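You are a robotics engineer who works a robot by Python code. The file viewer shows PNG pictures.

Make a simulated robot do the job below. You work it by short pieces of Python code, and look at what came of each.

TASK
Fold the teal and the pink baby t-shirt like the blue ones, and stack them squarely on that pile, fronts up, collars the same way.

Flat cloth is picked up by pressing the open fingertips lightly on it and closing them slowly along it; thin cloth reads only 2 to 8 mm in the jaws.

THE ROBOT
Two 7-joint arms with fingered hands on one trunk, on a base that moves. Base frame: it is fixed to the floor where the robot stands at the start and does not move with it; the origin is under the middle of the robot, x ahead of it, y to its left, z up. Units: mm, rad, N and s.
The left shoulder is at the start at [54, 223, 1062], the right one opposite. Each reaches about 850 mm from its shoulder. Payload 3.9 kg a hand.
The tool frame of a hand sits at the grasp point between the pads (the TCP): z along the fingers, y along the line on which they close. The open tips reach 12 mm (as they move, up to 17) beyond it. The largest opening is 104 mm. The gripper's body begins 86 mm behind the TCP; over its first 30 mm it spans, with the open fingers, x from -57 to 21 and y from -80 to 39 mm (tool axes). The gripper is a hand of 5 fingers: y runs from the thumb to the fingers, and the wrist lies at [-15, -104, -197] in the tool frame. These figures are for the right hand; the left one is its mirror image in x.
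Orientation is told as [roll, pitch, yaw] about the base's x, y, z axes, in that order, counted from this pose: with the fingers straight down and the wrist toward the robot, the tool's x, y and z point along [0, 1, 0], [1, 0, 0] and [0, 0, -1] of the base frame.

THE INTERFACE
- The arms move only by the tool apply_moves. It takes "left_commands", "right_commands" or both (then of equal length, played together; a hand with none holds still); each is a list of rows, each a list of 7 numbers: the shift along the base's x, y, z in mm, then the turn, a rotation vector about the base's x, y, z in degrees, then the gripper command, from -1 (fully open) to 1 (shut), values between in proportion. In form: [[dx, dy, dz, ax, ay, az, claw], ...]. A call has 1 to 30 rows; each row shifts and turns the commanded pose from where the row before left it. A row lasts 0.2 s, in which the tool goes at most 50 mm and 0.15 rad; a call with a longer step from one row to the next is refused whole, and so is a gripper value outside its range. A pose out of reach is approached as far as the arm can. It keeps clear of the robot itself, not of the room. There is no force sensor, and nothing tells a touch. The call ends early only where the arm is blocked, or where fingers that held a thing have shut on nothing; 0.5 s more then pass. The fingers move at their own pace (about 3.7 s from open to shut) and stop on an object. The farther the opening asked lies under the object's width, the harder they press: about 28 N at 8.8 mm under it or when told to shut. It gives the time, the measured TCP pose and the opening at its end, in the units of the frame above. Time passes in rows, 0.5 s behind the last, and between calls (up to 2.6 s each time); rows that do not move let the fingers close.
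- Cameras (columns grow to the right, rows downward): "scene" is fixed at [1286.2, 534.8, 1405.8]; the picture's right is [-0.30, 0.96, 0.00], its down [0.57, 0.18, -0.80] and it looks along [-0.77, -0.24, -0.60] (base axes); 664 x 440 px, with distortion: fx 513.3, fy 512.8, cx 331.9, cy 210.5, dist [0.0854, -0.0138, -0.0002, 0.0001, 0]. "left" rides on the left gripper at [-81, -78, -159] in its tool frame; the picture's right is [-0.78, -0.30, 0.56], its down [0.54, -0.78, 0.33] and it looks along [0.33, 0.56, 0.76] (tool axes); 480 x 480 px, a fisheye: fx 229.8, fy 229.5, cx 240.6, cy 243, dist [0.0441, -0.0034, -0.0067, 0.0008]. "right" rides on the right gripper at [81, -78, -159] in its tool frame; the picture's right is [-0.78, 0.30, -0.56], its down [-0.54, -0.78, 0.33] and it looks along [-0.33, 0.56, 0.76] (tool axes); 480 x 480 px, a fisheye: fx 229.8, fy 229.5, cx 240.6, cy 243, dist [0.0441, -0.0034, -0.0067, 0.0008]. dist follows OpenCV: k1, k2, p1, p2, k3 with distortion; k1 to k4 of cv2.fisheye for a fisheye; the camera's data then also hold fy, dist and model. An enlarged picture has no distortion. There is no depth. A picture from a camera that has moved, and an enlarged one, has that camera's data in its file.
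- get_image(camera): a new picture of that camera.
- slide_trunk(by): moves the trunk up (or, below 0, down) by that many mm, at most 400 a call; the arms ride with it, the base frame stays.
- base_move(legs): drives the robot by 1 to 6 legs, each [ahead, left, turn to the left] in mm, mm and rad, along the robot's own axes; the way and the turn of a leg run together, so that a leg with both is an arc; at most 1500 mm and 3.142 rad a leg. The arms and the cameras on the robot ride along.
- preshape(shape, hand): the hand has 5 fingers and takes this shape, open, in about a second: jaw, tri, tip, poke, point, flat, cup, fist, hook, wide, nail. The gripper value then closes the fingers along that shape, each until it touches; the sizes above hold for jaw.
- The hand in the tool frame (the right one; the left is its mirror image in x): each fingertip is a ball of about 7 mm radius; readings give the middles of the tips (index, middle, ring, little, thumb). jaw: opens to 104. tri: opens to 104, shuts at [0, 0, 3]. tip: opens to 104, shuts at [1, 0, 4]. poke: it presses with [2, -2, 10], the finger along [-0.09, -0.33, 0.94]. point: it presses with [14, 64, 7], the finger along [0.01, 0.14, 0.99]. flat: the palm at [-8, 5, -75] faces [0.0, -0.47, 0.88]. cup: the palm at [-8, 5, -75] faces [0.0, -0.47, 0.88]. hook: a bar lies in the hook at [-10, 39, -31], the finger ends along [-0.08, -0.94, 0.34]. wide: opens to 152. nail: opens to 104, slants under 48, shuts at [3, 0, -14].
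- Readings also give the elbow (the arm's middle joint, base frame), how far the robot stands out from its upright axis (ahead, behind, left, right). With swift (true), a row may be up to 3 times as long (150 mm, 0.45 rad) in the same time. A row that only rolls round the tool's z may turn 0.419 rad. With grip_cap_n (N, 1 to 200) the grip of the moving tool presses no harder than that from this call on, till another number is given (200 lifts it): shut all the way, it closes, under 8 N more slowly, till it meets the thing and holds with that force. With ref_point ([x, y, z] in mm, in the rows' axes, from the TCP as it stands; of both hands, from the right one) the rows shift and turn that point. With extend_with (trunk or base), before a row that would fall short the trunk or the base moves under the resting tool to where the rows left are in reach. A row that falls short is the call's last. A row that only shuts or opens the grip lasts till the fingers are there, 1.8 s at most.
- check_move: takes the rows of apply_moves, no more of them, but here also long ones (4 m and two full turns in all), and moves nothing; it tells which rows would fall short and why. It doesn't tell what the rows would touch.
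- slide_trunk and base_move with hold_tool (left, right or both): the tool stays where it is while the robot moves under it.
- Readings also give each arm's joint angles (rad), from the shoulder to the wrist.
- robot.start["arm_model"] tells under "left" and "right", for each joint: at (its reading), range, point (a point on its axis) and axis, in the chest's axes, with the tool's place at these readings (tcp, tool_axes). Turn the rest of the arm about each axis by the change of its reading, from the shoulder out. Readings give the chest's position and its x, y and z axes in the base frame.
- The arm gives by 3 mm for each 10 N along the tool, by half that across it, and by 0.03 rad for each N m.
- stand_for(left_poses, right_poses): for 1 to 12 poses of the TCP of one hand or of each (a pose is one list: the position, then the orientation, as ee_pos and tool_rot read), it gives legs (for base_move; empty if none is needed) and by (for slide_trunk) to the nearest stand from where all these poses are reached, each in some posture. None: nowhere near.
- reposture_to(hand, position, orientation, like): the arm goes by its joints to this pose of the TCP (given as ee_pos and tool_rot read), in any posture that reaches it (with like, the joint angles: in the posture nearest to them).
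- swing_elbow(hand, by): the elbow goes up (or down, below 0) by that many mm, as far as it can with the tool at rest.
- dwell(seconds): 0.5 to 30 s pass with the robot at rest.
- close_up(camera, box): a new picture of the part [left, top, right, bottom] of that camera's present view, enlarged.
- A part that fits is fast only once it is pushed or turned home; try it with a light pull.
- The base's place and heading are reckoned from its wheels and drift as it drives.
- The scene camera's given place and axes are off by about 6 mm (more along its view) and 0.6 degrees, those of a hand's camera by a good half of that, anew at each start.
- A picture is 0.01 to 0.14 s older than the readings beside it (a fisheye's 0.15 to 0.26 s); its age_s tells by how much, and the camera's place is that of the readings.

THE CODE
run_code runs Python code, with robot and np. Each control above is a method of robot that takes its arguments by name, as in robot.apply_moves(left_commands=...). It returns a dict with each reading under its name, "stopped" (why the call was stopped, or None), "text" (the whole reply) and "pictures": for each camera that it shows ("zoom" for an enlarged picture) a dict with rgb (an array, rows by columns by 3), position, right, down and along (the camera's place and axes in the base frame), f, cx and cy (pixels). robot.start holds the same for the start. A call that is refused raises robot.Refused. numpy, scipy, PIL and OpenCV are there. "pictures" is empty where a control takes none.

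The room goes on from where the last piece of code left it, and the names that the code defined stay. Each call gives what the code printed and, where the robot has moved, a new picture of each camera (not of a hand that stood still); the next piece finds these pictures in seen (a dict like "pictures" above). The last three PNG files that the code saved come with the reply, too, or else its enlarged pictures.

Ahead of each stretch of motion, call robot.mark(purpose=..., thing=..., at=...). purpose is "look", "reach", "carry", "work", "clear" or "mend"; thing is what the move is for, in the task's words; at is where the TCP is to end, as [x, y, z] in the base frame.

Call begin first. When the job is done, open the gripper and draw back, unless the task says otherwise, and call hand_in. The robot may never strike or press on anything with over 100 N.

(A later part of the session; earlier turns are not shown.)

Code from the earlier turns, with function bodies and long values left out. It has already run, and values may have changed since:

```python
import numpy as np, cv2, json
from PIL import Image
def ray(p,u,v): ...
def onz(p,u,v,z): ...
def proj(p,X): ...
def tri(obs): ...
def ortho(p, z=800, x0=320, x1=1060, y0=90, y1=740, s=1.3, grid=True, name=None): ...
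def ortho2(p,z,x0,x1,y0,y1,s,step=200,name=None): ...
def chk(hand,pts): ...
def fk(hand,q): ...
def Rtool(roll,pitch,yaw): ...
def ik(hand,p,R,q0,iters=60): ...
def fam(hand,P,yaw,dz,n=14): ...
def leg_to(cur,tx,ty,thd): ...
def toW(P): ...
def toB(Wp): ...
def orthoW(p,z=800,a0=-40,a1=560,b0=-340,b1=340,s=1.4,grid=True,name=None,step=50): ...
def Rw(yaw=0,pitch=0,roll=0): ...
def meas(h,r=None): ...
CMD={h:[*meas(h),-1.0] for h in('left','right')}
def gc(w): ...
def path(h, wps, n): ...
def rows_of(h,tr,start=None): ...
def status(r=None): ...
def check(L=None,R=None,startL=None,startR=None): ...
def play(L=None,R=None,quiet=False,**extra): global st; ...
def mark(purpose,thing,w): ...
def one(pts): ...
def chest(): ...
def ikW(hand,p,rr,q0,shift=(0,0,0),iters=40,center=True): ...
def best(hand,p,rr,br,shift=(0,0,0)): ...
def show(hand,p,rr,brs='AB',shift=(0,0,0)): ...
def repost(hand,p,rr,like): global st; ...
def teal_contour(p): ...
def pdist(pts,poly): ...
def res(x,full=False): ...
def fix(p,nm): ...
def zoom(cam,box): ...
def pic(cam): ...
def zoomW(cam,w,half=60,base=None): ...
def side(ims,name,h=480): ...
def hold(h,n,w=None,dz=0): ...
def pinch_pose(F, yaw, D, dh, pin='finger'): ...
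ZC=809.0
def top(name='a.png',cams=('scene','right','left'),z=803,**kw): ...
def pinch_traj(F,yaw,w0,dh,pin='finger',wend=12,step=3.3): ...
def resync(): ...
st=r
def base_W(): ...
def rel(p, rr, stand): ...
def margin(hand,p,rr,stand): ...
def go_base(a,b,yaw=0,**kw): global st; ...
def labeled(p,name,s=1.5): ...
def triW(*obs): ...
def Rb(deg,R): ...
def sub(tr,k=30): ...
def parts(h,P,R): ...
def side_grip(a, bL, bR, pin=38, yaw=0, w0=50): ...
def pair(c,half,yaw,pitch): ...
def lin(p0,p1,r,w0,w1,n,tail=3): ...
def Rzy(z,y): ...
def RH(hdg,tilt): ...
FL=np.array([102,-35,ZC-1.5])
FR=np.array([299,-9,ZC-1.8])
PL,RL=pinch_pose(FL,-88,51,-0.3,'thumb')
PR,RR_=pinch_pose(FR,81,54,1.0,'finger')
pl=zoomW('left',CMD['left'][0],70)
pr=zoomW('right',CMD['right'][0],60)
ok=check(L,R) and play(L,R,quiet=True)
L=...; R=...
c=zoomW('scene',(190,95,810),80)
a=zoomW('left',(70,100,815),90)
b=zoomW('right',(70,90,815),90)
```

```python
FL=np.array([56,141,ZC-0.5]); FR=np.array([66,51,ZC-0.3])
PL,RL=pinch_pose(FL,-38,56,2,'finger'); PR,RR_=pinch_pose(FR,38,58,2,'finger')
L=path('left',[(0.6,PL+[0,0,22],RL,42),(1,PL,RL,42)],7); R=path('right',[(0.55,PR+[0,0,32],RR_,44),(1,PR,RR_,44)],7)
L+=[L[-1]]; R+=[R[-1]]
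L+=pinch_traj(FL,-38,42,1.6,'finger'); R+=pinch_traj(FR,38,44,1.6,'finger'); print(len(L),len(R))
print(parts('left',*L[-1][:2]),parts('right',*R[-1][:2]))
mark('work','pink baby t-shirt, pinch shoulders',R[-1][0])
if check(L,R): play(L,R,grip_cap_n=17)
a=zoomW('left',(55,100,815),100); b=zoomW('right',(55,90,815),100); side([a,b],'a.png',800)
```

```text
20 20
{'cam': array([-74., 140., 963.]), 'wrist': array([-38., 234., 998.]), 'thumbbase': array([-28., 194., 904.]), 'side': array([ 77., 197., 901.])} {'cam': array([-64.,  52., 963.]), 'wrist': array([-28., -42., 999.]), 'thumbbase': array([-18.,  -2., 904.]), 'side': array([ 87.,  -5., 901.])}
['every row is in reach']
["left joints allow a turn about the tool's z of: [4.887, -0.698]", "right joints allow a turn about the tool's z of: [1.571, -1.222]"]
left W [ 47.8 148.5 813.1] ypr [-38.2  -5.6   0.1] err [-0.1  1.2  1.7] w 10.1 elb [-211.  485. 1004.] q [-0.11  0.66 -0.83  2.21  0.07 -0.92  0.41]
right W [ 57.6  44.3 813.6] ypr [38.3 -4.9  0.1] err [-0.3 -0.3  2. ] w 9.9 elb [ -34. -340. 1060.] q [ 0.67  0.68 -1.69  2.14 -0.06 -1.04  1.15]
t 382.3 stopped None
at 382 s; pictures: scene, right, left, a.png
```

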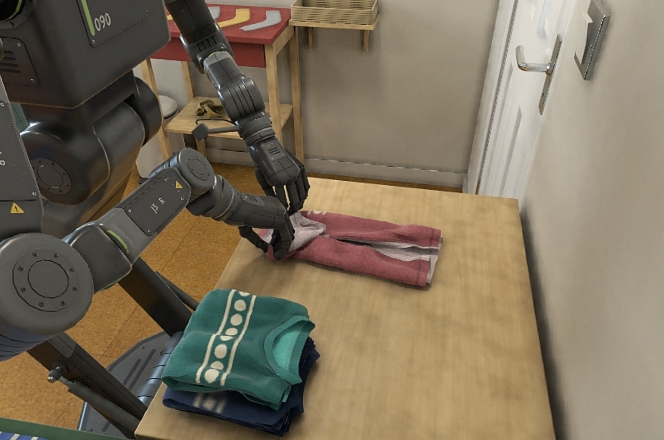

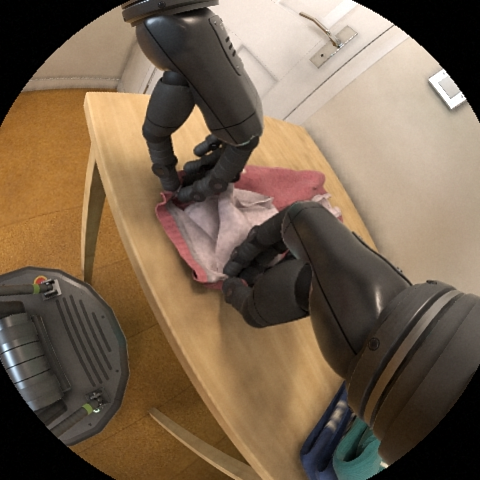

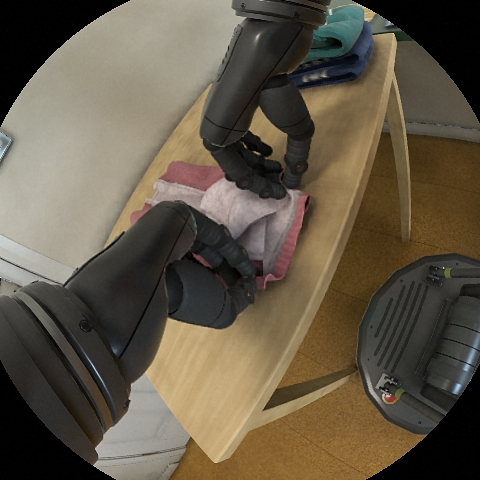

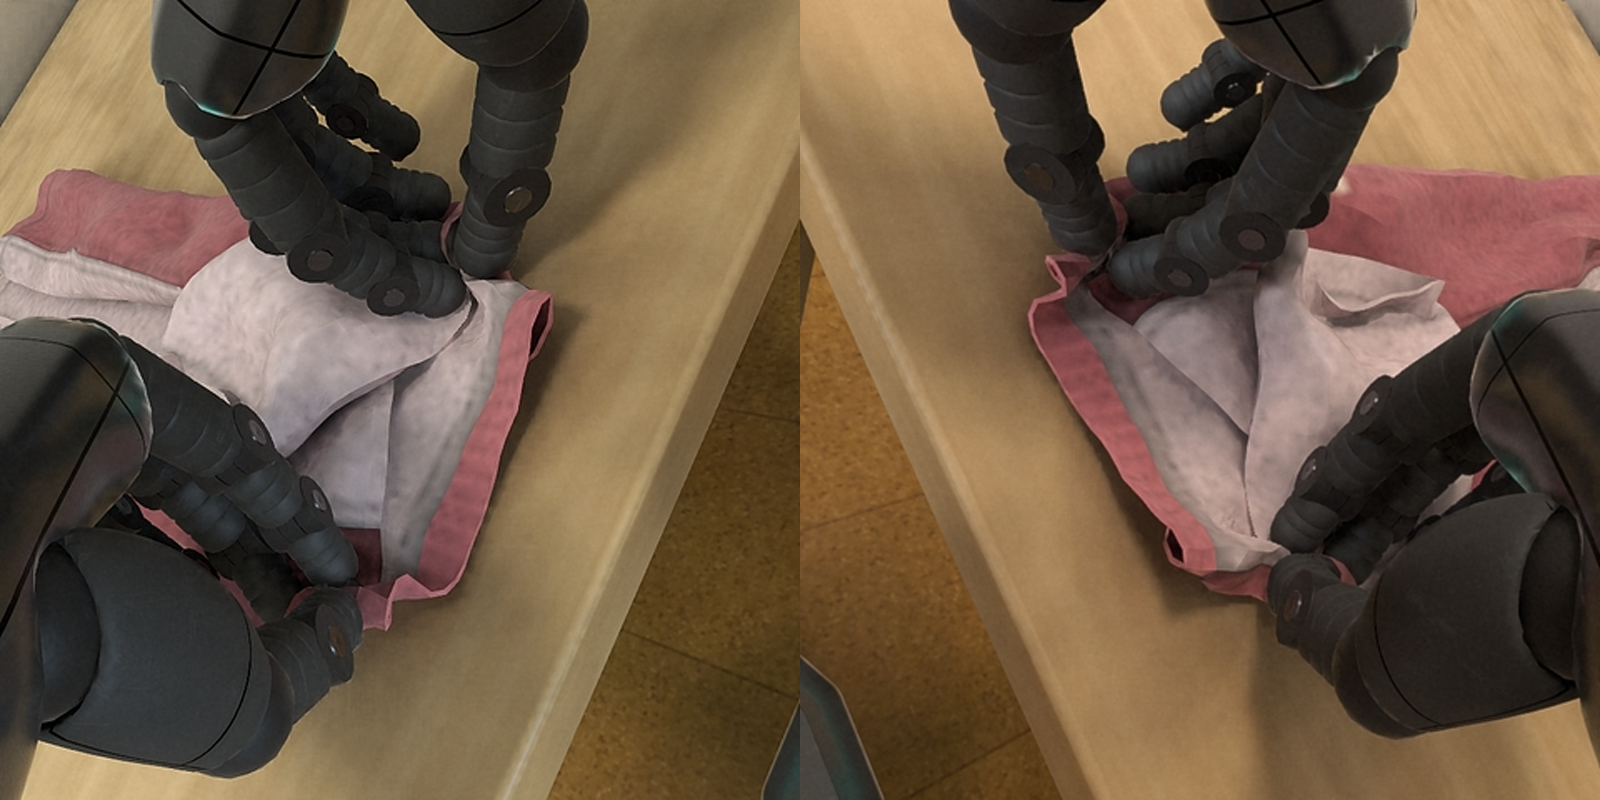

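```python
arc=[(0.18,0.065,0.23,0,38),(0.38,0.245,0.82,4,36),(0.56,0.5,0.97,10,34),(0.74,0.765,0.72,16,32),(0.88,0.94,0.30,21,30),(1,1,0,24,30)]
zz={0.18:0.47,0.38:0.89,0.56:1.0,0.74:0.81,0.88:0.46,1:0.235}
L=path('left',[(t,(48+265*s,147.5-14*s,812+114*zz[t]),Rb(r,Rw(-y-2*s,-4)),None) for t,s,_,r,y in arc],24)
R=path('right',[(t,(58+239*s,44.5-13*s,812+(106+10*s**4)*zz[t]),Rb(r,Rw(y-2*s,-4)),None) for t,s,_,r,y in arc],24)
print(parts('left',*L[-1][:2]),parts('right',*R[-1][:2]))
mark('work','pink baby t-shirt, fold in half',R[-1][0])
if check(L,R): play(L,R)
c=zoomW('scene',(265,85,820),60); a=zoomW('left',(270,95,820),100); b=zoomW('right',(265,75,820),100); side([a,b],'a.png',800); side([c],'b.png',700)
top('t.png',a0=140,a1=400,b0=-40,b1=220,s=2.2,z=815,step=20)
```

```text
{'cam': array([ 267.,  112., 1027.]), 'wrist': array([ 306.,  208., 1049.]), 'thumbbase': array([279., 171., 957.]), 'side': array([372., 185., 911.])} {'cam': array([ 253.,   61., 1027.]), 'wrist': array([ 286.,  -37., 1051.]), 'thumbbase': array([261.,  -0., 958.]), 'side': array([353., -22., 913.])}
['every row is in reach']
["left joints allow a turn about the tool's z of: [0.698, -1.745]", "right joints allow a turn about the tool's z of: [1.745, -1.047]"]
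left W [314.1 134.9 838.2] ypr [-33.5  16.1 -12.9] err [ 1.1  1.4 -0.6] w 4.4 elb [  35.  349. 1045.] q [ 0.75  0.2  -0.7   1.13  0.8  -1.29  0.01]
right W [297.1  31.3 839.1] ypr [29.6 17.2 11.5] err [ 0.1 -0.2 -0.2] w 8.4 elb [  81. -249. 1129.] q [ 1.09  0.36 -1.48  1.21  1.21 -0.96  0.43]
t 388.3 stopped None
at 388 s; pictures: scene, right, left, a.png, b.png, t.png
```

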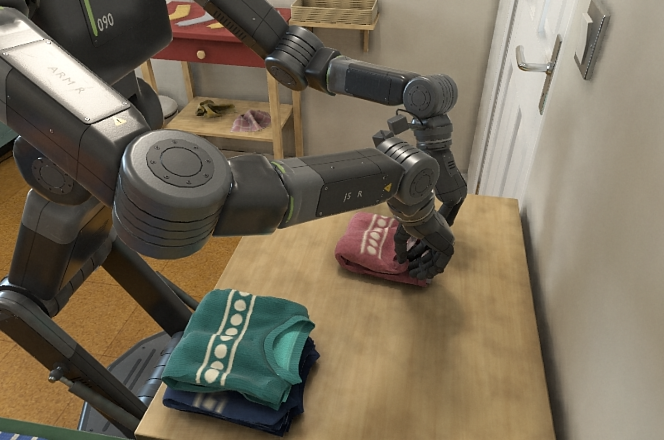

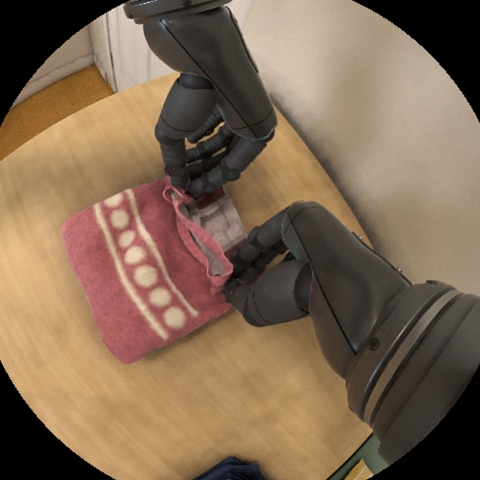

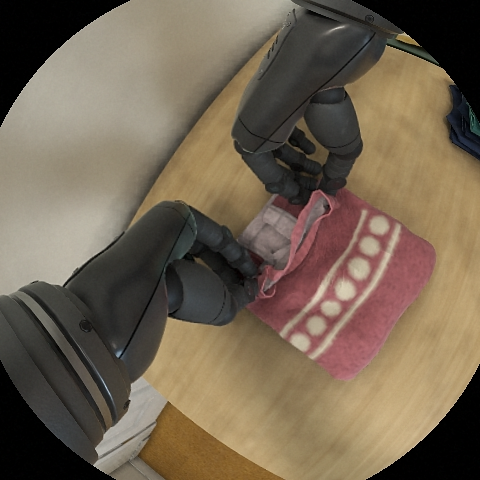

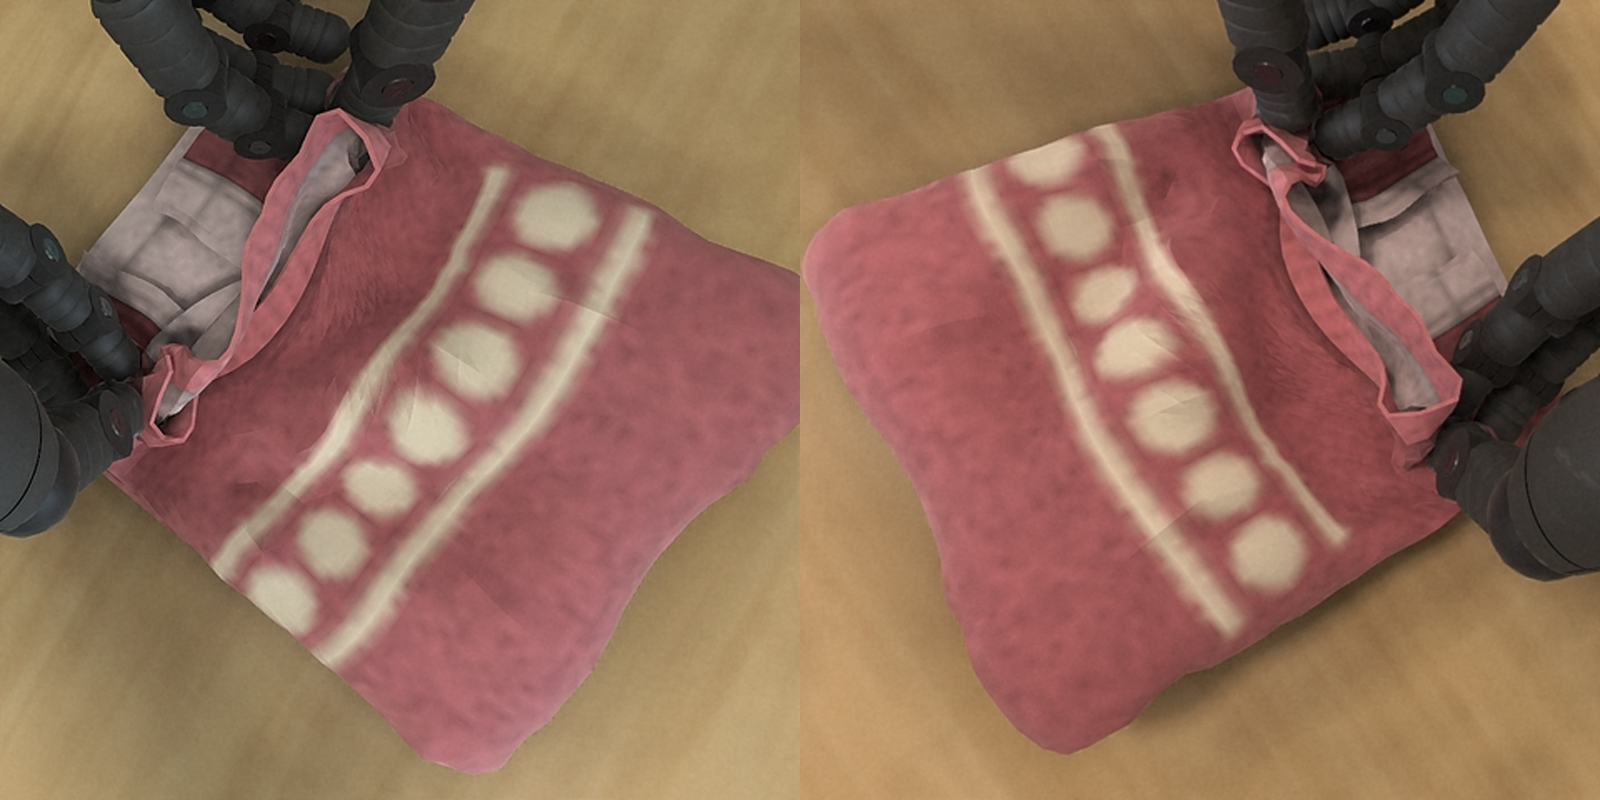

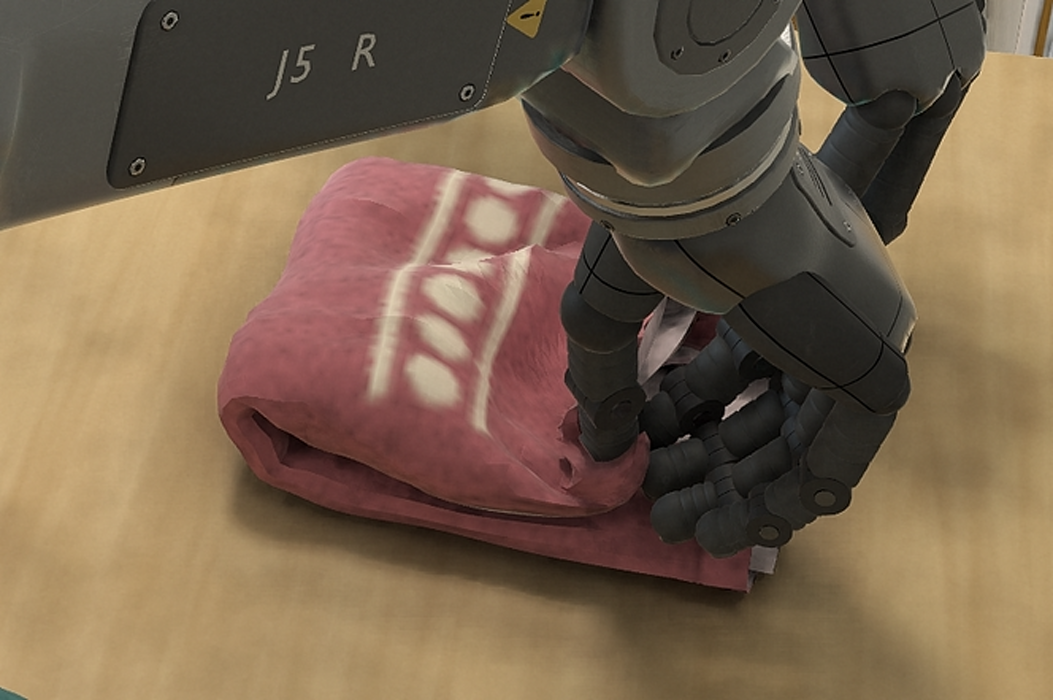

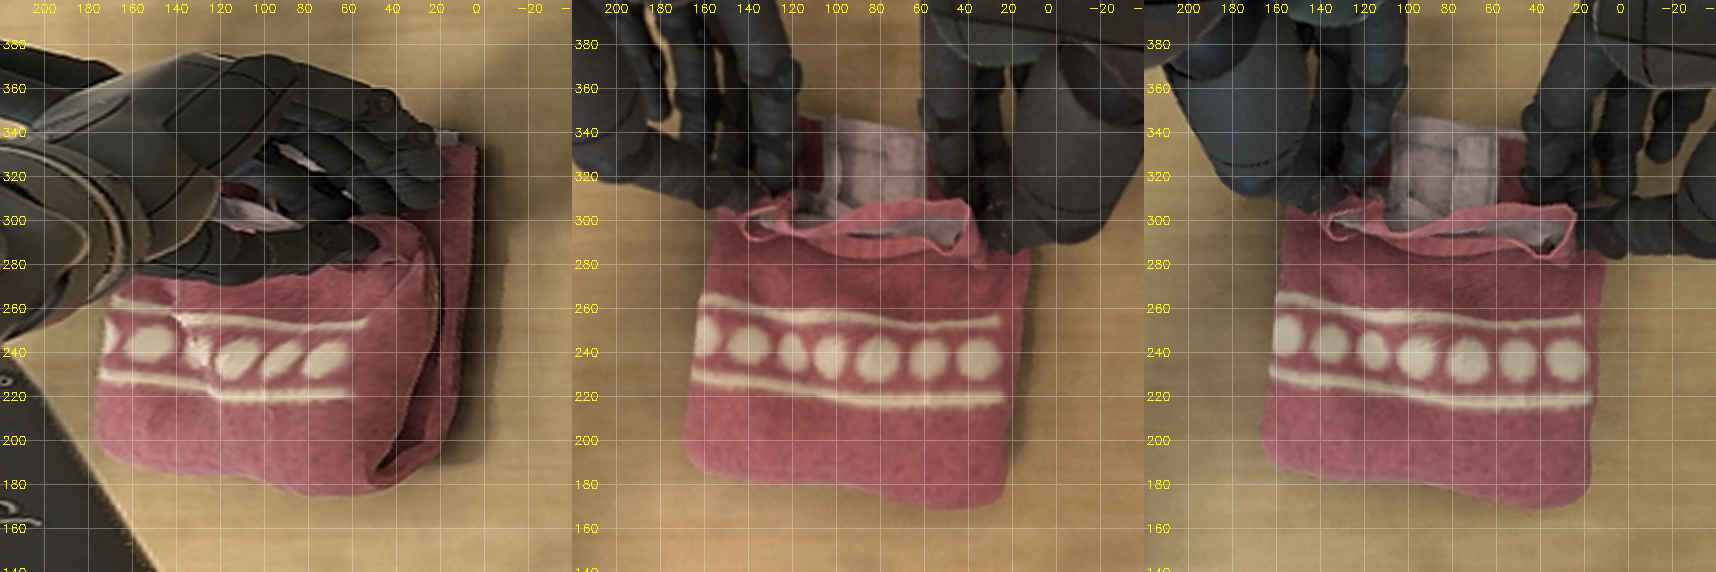

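```python
wp=[(0.15,3,0,836,28,30,None),(0.42,19,-3,834,28,30,28),(0.62,45,0,840,24,32,34),(0.8,47,22,880,12,45,42),(1,-15,52,895,0,68,50)]
L=path('left',[(t,(313+a,133.5+db,z),Rb(r,Rw(-y-2,-4)),w) for t,a,db,z,r,y,w in wp],22)
R=path('right',[(t,(300+a,31-db,z+1),Rb(r,Rw(y-2,-4)),w) for t,a,db,z,r,y,w in wp],22)
mark('clear','pink baby t-shirt, shoulders',R[-1][0])
if check(L,R): play(L,R)
c=zoomW('scene',(265,85,820),50); a=zoomW('left',(265,95,820),90); b=zoomW('right',(265,75,820),90); side([a,b],'a.png',800); side([c],'b.png',700)
top('t.png',a0=140,a1=400,b0=-40,b1=220,s=2.2,z=820,step=20)
```

```text
['every row is in reach']
["left joints allow a turn about the tool's z of: [2.094, -2.618]", "right joints allow a turn about the tool's z of: [3.316, -2.443]"]
left W [298.5 187.5 895.3] ypr [-70.   -4.1   0.1] err [0.5 2.  0.3] w 48.6 elb [  -3.  425. 1039.] q [ 0.64  0.44 -0.58  1.43  1.17 -1.25 -0.79]
right W [284.6 -21.3 896.5] ypr [66.1 -3.9 -0. ] err [-0.4 -0.3  0.5] w 48.8 elb [  32. -341. 1136.] q [ 1.02  0.68 -1.33  1.52  1.46 -0.78 -0.48]
t 393.2 stopped None
at 393 s; pictures: scene, right, left, a.png, b.png, t.png
```

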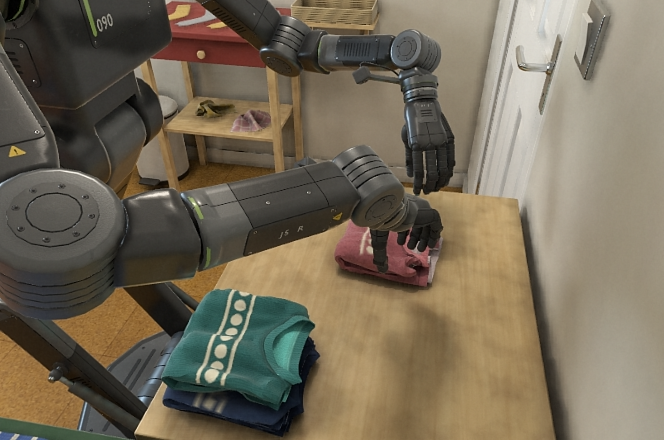

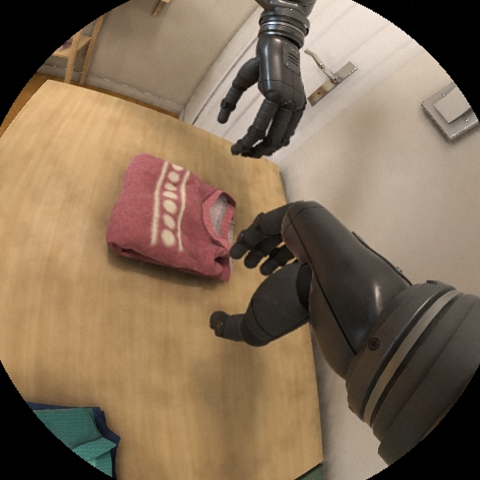

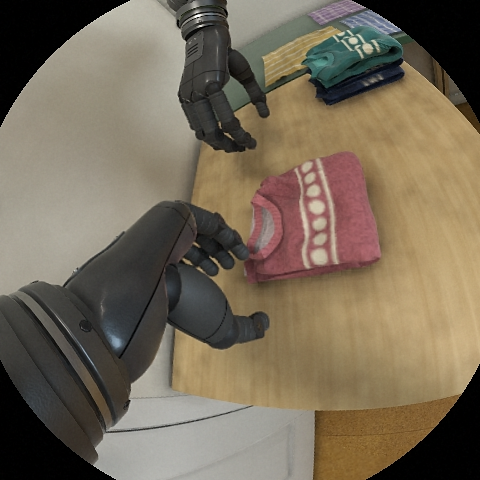

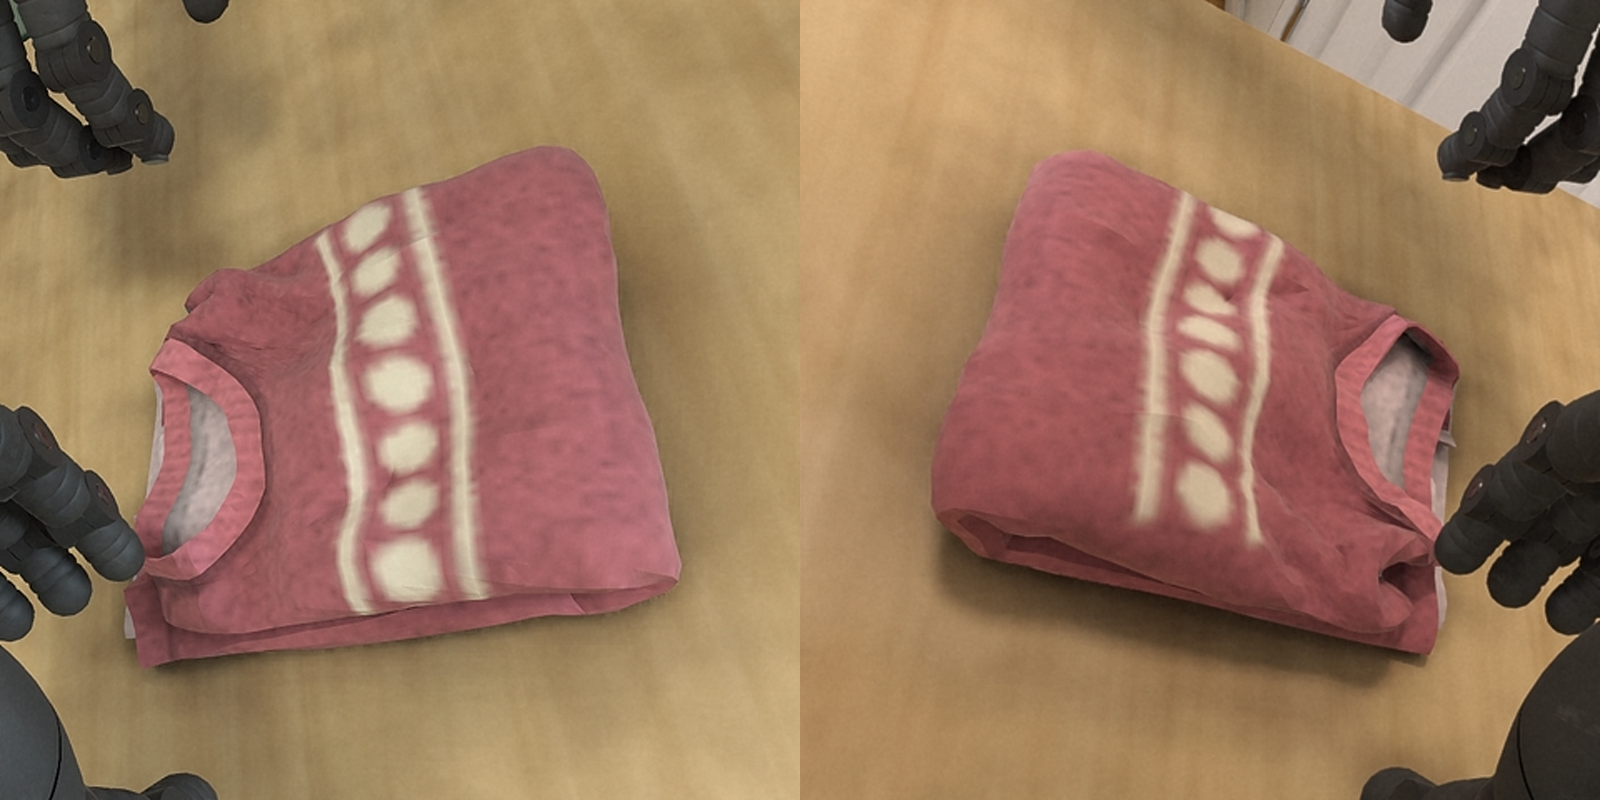

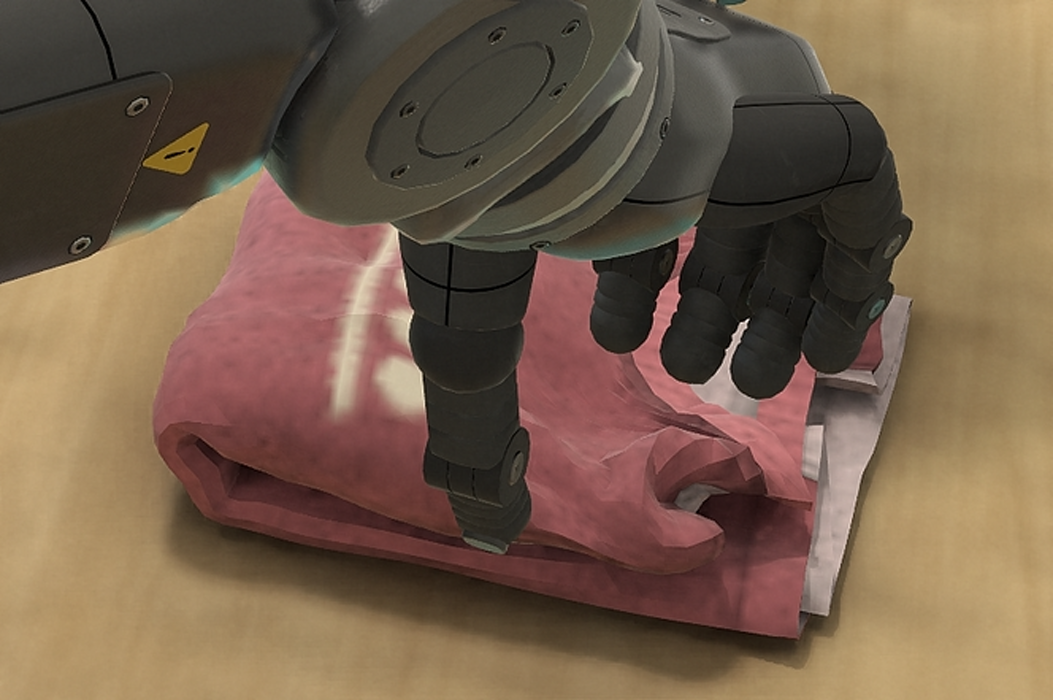

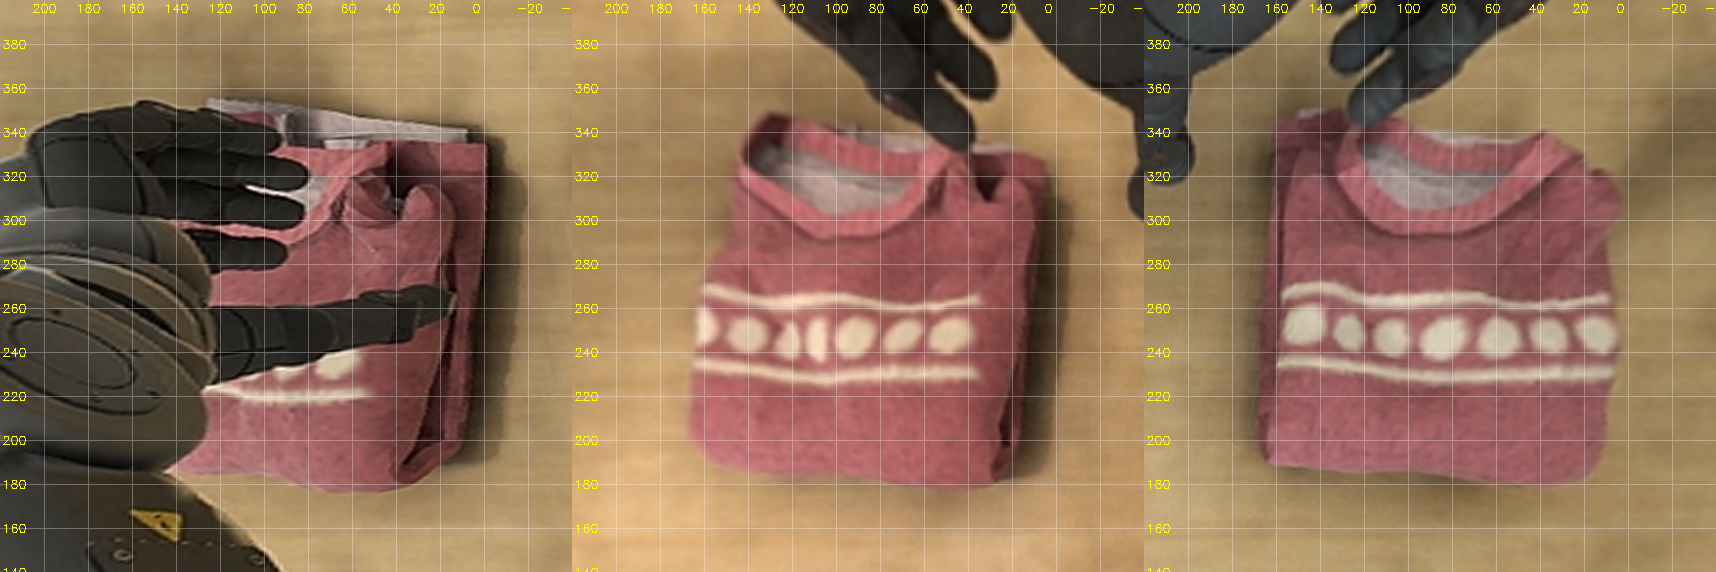

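```python
ims=[orthoW(a,808,160,370,110,200,3.6,step=10),orthoW(b,808,160,370,-30,60,3.6,step=10),orthoW(c,808,160,370,-30,60,3.6,step=10)]
Image.fromarray(np.hstack(ims)).save('a.png')
ps=zoomW('scene',(105,-207,850),62); pl=zoomW('left',(105,-207,850),38); 
side([ps,pl],'b.png',720)
ims=[orthoW(ps,860,-10,220,-310,-100,3,step=10),orthoW(ps,825,-10,220,-310,-100,3,step=10)]
Image.fromarray(np.hstack(ims)).save('t.png')
```

```text
at 393 s; pictures: a.png, b.png, t.png
```

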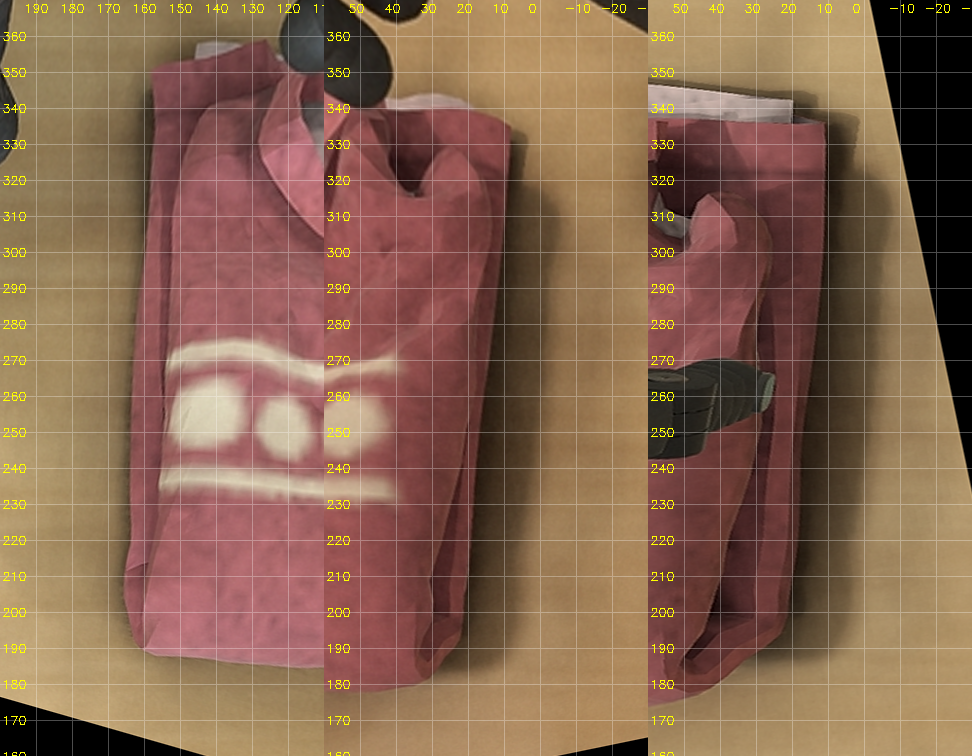

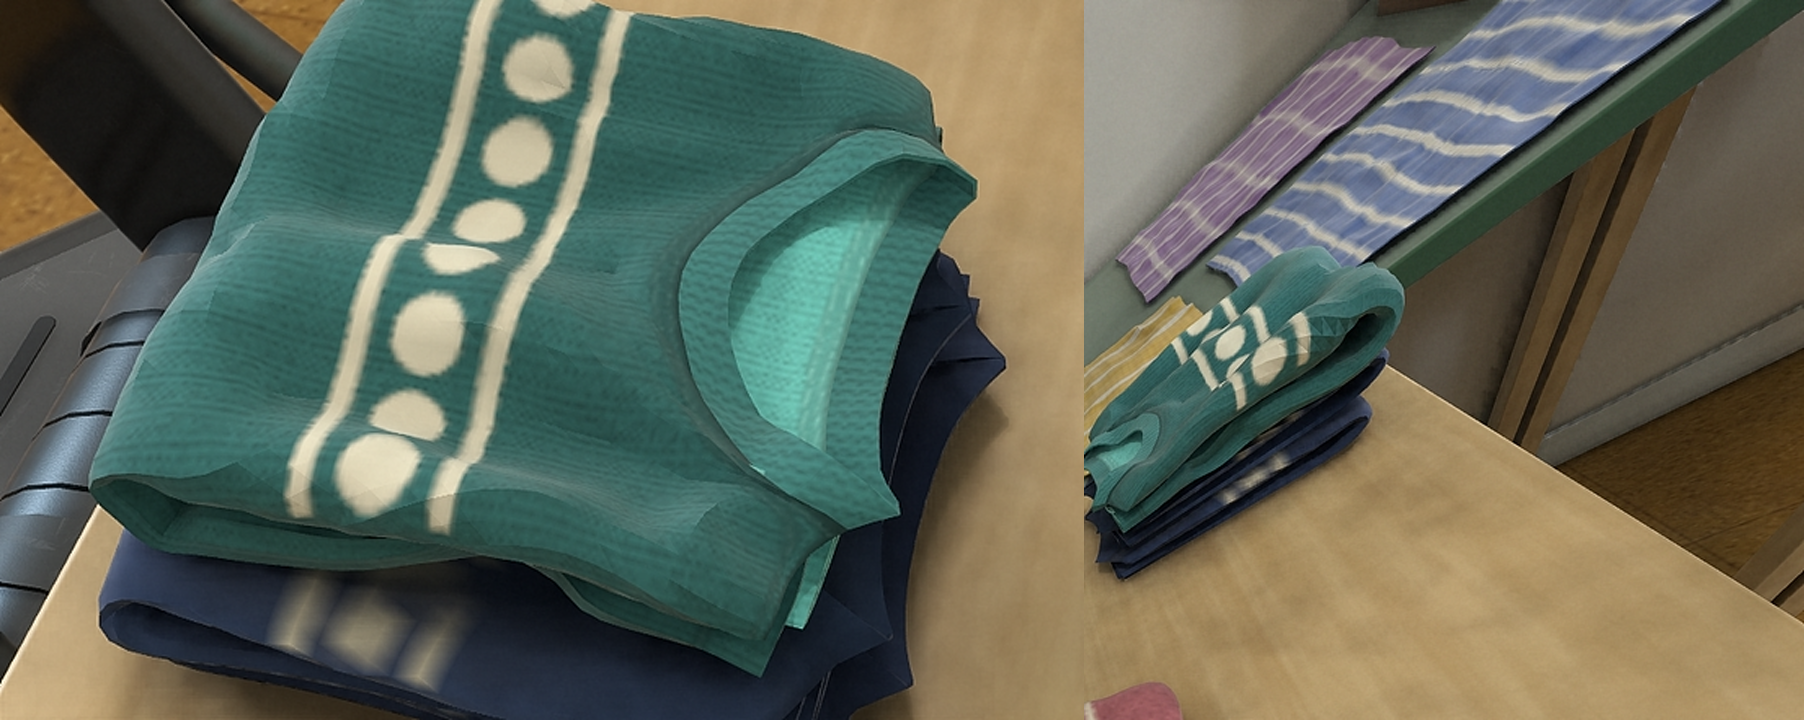

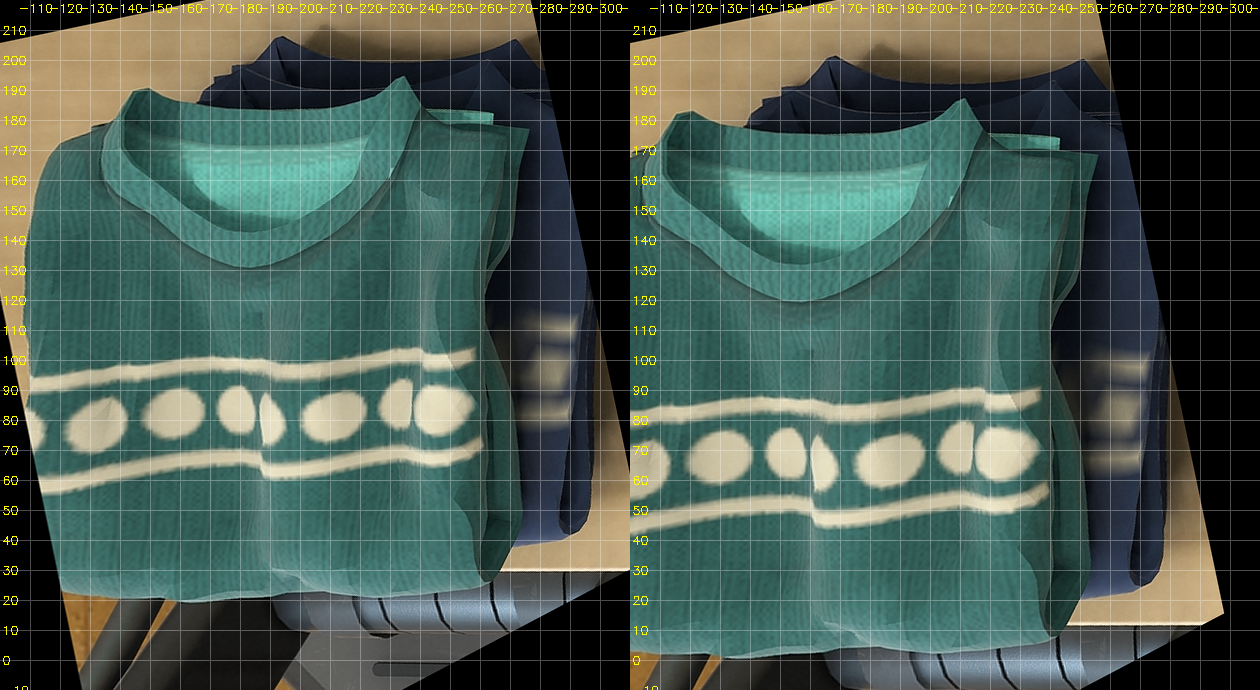

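```python
pr=zoom('right',[10,370,150,480]); pl=zoomW('left',(150,-180,845),22)
print(toW(pr['position']),toW(pl['position']),pr['rgb'].shape)
side([pr,pl],'a.png',800)
```

```text
[ 174.66552312  -71.66373885 1050.33525763] [ 193.43796474  243.65013223 1045.93508533] (480, 480, 3)
at 393 s; pictures: a.png
```

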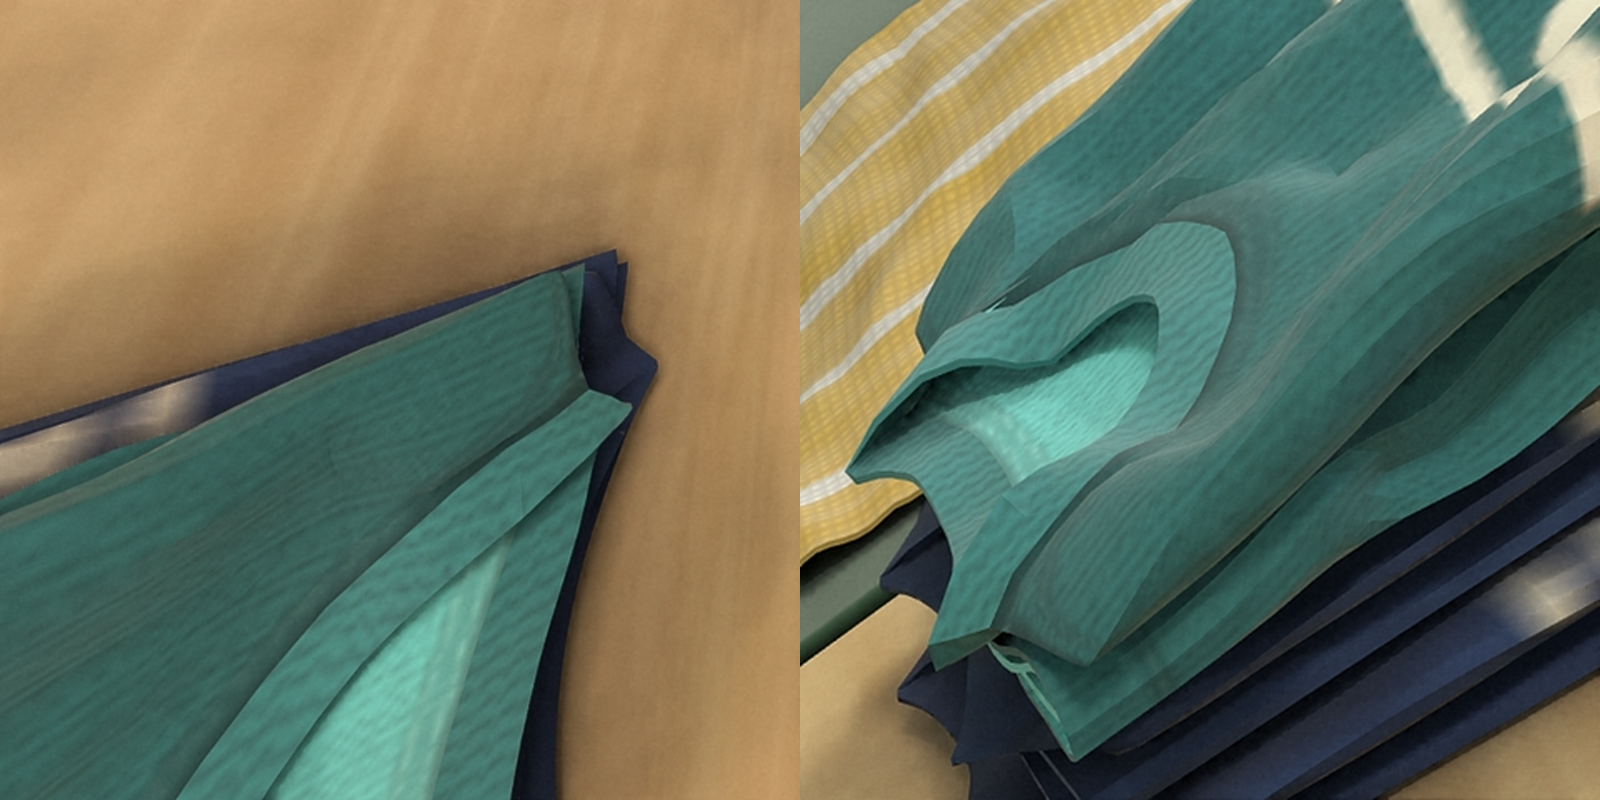

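```python
k=0.6; ks=ps['rgb'].shape[0]/720
print('teal collar L',triW((pr,631*k,405*k),(pl,132*k,645*k),(ps,975*ks,180*ks)))
print('teal collar R',triW((pl,47*k,470*k),(ps,899*ks,512*ks)))
print('teal hem L',triW((pr,584*k,265*k),(pl,275*k,758*k)))
print('teal shoulder L',triW((pr,562*k,272*k),(pl,290*k,662*k)))
print('blue top collar L',triW((pr,657*k,362*k),(pl,158*k,762*k)))
print('blue top collar R',triW((pl,80*k,583*k),(ps,890*ks,637*ks)))
print('teal shoulder R',triW((pl,117*k,330*k),(ps,785*ks,610*ks)))
for z in (836,842,848): print(z,'teal hem R',toW(onz(ps,764*ks,675*ks,z)).round(), 'fold R low',toW(onz(ps,140*ks,552*ks,z)).round())
for z in (820,826,832): print(z,'blue fold R',toW(onz(ps,102*ks,610*ks,z)).round())
```

```text
teal collar L (array([ 190.4, -147.6,  860.2]), [3.1, 3.2, 2.3])
teal collar R (array([ 194.9, -230.6,  854.3]), [1.6, 1.6])
teal hem L (array([ 175.6, -127.8,  836.8]), [0.8, 0.8])
teal shoulder L (array([ 171. , -124.1,  851.4]), [0.3, 0.3])
blue top collar L (array([ 194.8, -155.1,  833.3]), [1.8, 1.8])
blue top collar R (array([ 195.3, -243.2,  827.8]), [1.7, 1.7])
teal shoulder R (array([ 177.4, -258.6,  855.5]), [0.9, 0.9])
836 teal hem R [ 172. -262.  836.] fold R low [  32. -262.  836.]
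842 teal hem R [ 173. -266.  842.] fold R low [  35. -265.  842.]
848 teal hem R [ 175. -269.  848.] fold R low [  38. -269.  848.]
820 blue fold R [  22. -267.  820.]
826 blue fold R [  25. -271.  826.]
832 blue fold R [  28. -274.  832.]
at 393 s; pictures: none, as the robot has not moved
```

```python
GL,_=side_grip(276,162,14,yaw=-3.5); _,GR=side_grip(269,162,14,yaw=-3.5)
L=path('left',[(0.55,GL[0][0]+[0,4,48],GL[0][1],50),(1,GL[0][0],GL[0][1],50)],10); R=path('right',[(0.55,GR[0][0]+[0,-4,48],GR[0][1],50),(1,GR[0][0],GR[0][1],50)],10)
L+=[L[-1]]; R+=[R[-1]]
print(GL[0][0],GL[-1][0],GL[-1][1].as_euler('xyz',degrees=True),GR[0][0],GR[-1][0])
mark('reach','folded pink baby t-shirt, sides',GR[-1][0])
if check(L+GL[1:],R+GR[1:]): play(L,R)
a=zoomW('left',GL[0][0],80); b=zoomW('right',GR[0][0],80); side([a,b],'a.png',700)
```

```text
[277.9679041  156.17494764 816.49229299] [276.73776162 136.06229584 818.02406197] [  0.         -29.34058158 -93.5       ] [267.0320959   19.82505236 816.49229299] [268.26223838  39.93770416 818.02406197]
['every row is in reach']
["left joints allow a turn about the tool's z of: [0.873, -2.269]", "right joints allow a turn about the tool's z of: [0.349, -1.222]"]
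left W [278.5 157.6 817.5] ypr [-93.5  -9.8   0.3] err [0.6 1.4 1. ] w 49.0 elb [  12.  382. 1033.] q [ 0.67  0.3  -0.62  1.03  1.4  -1.32 -1.43]
right W [267.   19.4 817.8] ypr [86.6 -9.5  0. ] err [-0.  -0.4  1.3] w 49.6 elb [  36. -285. 1085.] q [ 0.88  0.48 -1.26  1.18  1.8  -0.87 -1.23]
t 395.9 stopped None
at 396 s; pictures: scene, right, left, a.png
```

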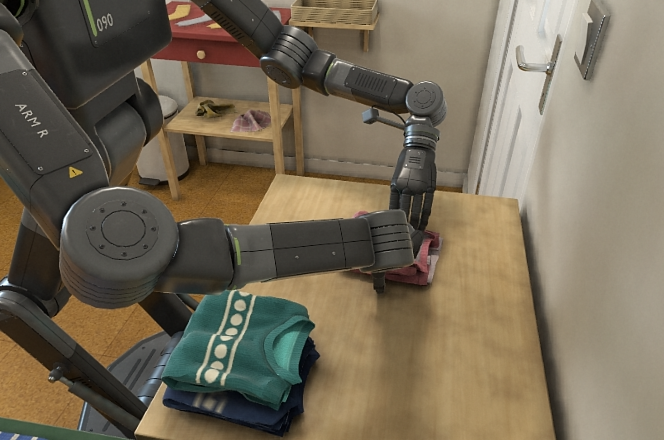

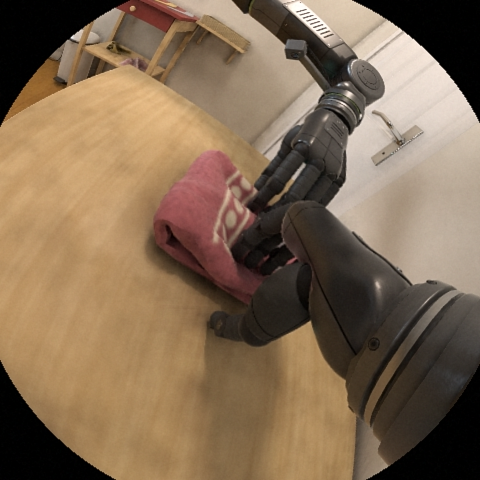

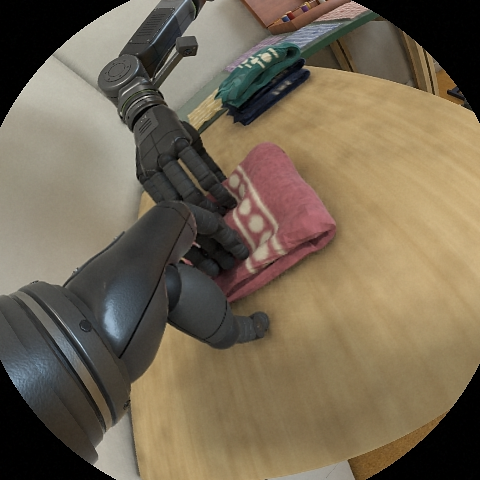

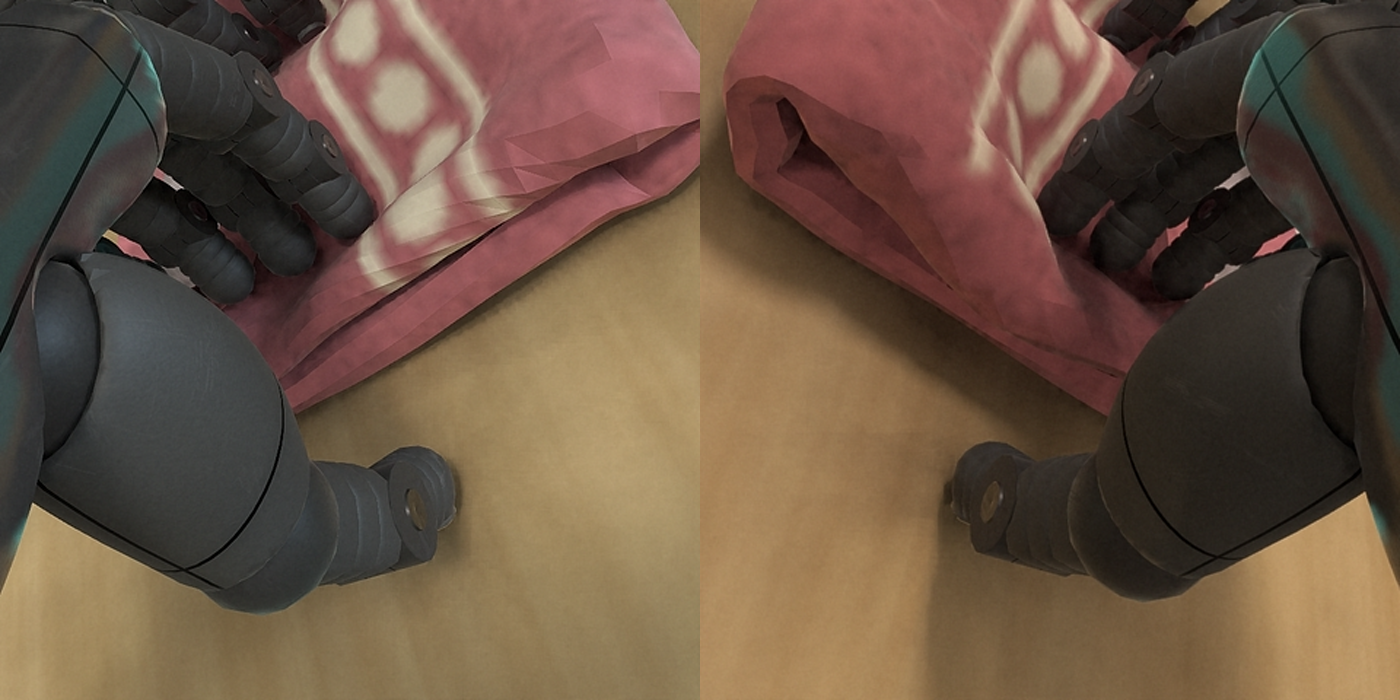

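```python
mark('work','folded pink baby t-shirt, pinch sides',GR[-1][0])
play(GL[1:],GR[1:],grip_cap_n=17)
print(st['left_fingertips'],st['right_fingertips'])
a=zoomW('left',GL[-1][0],80); b=zoomW('right',GR[-1][0],80); c=zoomW('scene',(265,60,820),45); side([a,b],'a.png',700); side([c],'b.png',600)
```

```text
["left joints allow a turn about the tool's z of: [0.349, -2.618]", "right joints allow a turn about the tool's z of: [0.698, -0.873]"]
left W [277.4 137.9 818.3] ypr [-93.5 -29.4   0.1] err [0.6 1.8 0.3] w 12.3 elb [  14.  360. 1027.] q [ 0.65  0.22 -0.46  0.77  1.64 -1.4  -1.75]
right W [268.3  39.1 818.7] ypr [ 86.6 -29.2   0.3] err [ 0.  -0.9  0.7] w 12.3 elb [  10. -263. 1044.] q [ 0.71  0.4  -1.    0.99  2.1  -0.98 -1.67]
t 399.1 stopped None
[[-5.7, 13.9, 3.8], [10.5, 11.8, 3.1], [28.3, 10.0, 1.4], [43.2, 11.0, -11.9], [-2.6, -3.4, 0.1]] [[6.2, 13.9, 4.9], [-10.9, 13.4, 3.3], [-28.3, 8.6, 0.1], [-42.3, 11.9, -12.5], [1.7, -2.7, -0.3]]
at 399 s; pictures: scene, right, left, a.png, b.png
```

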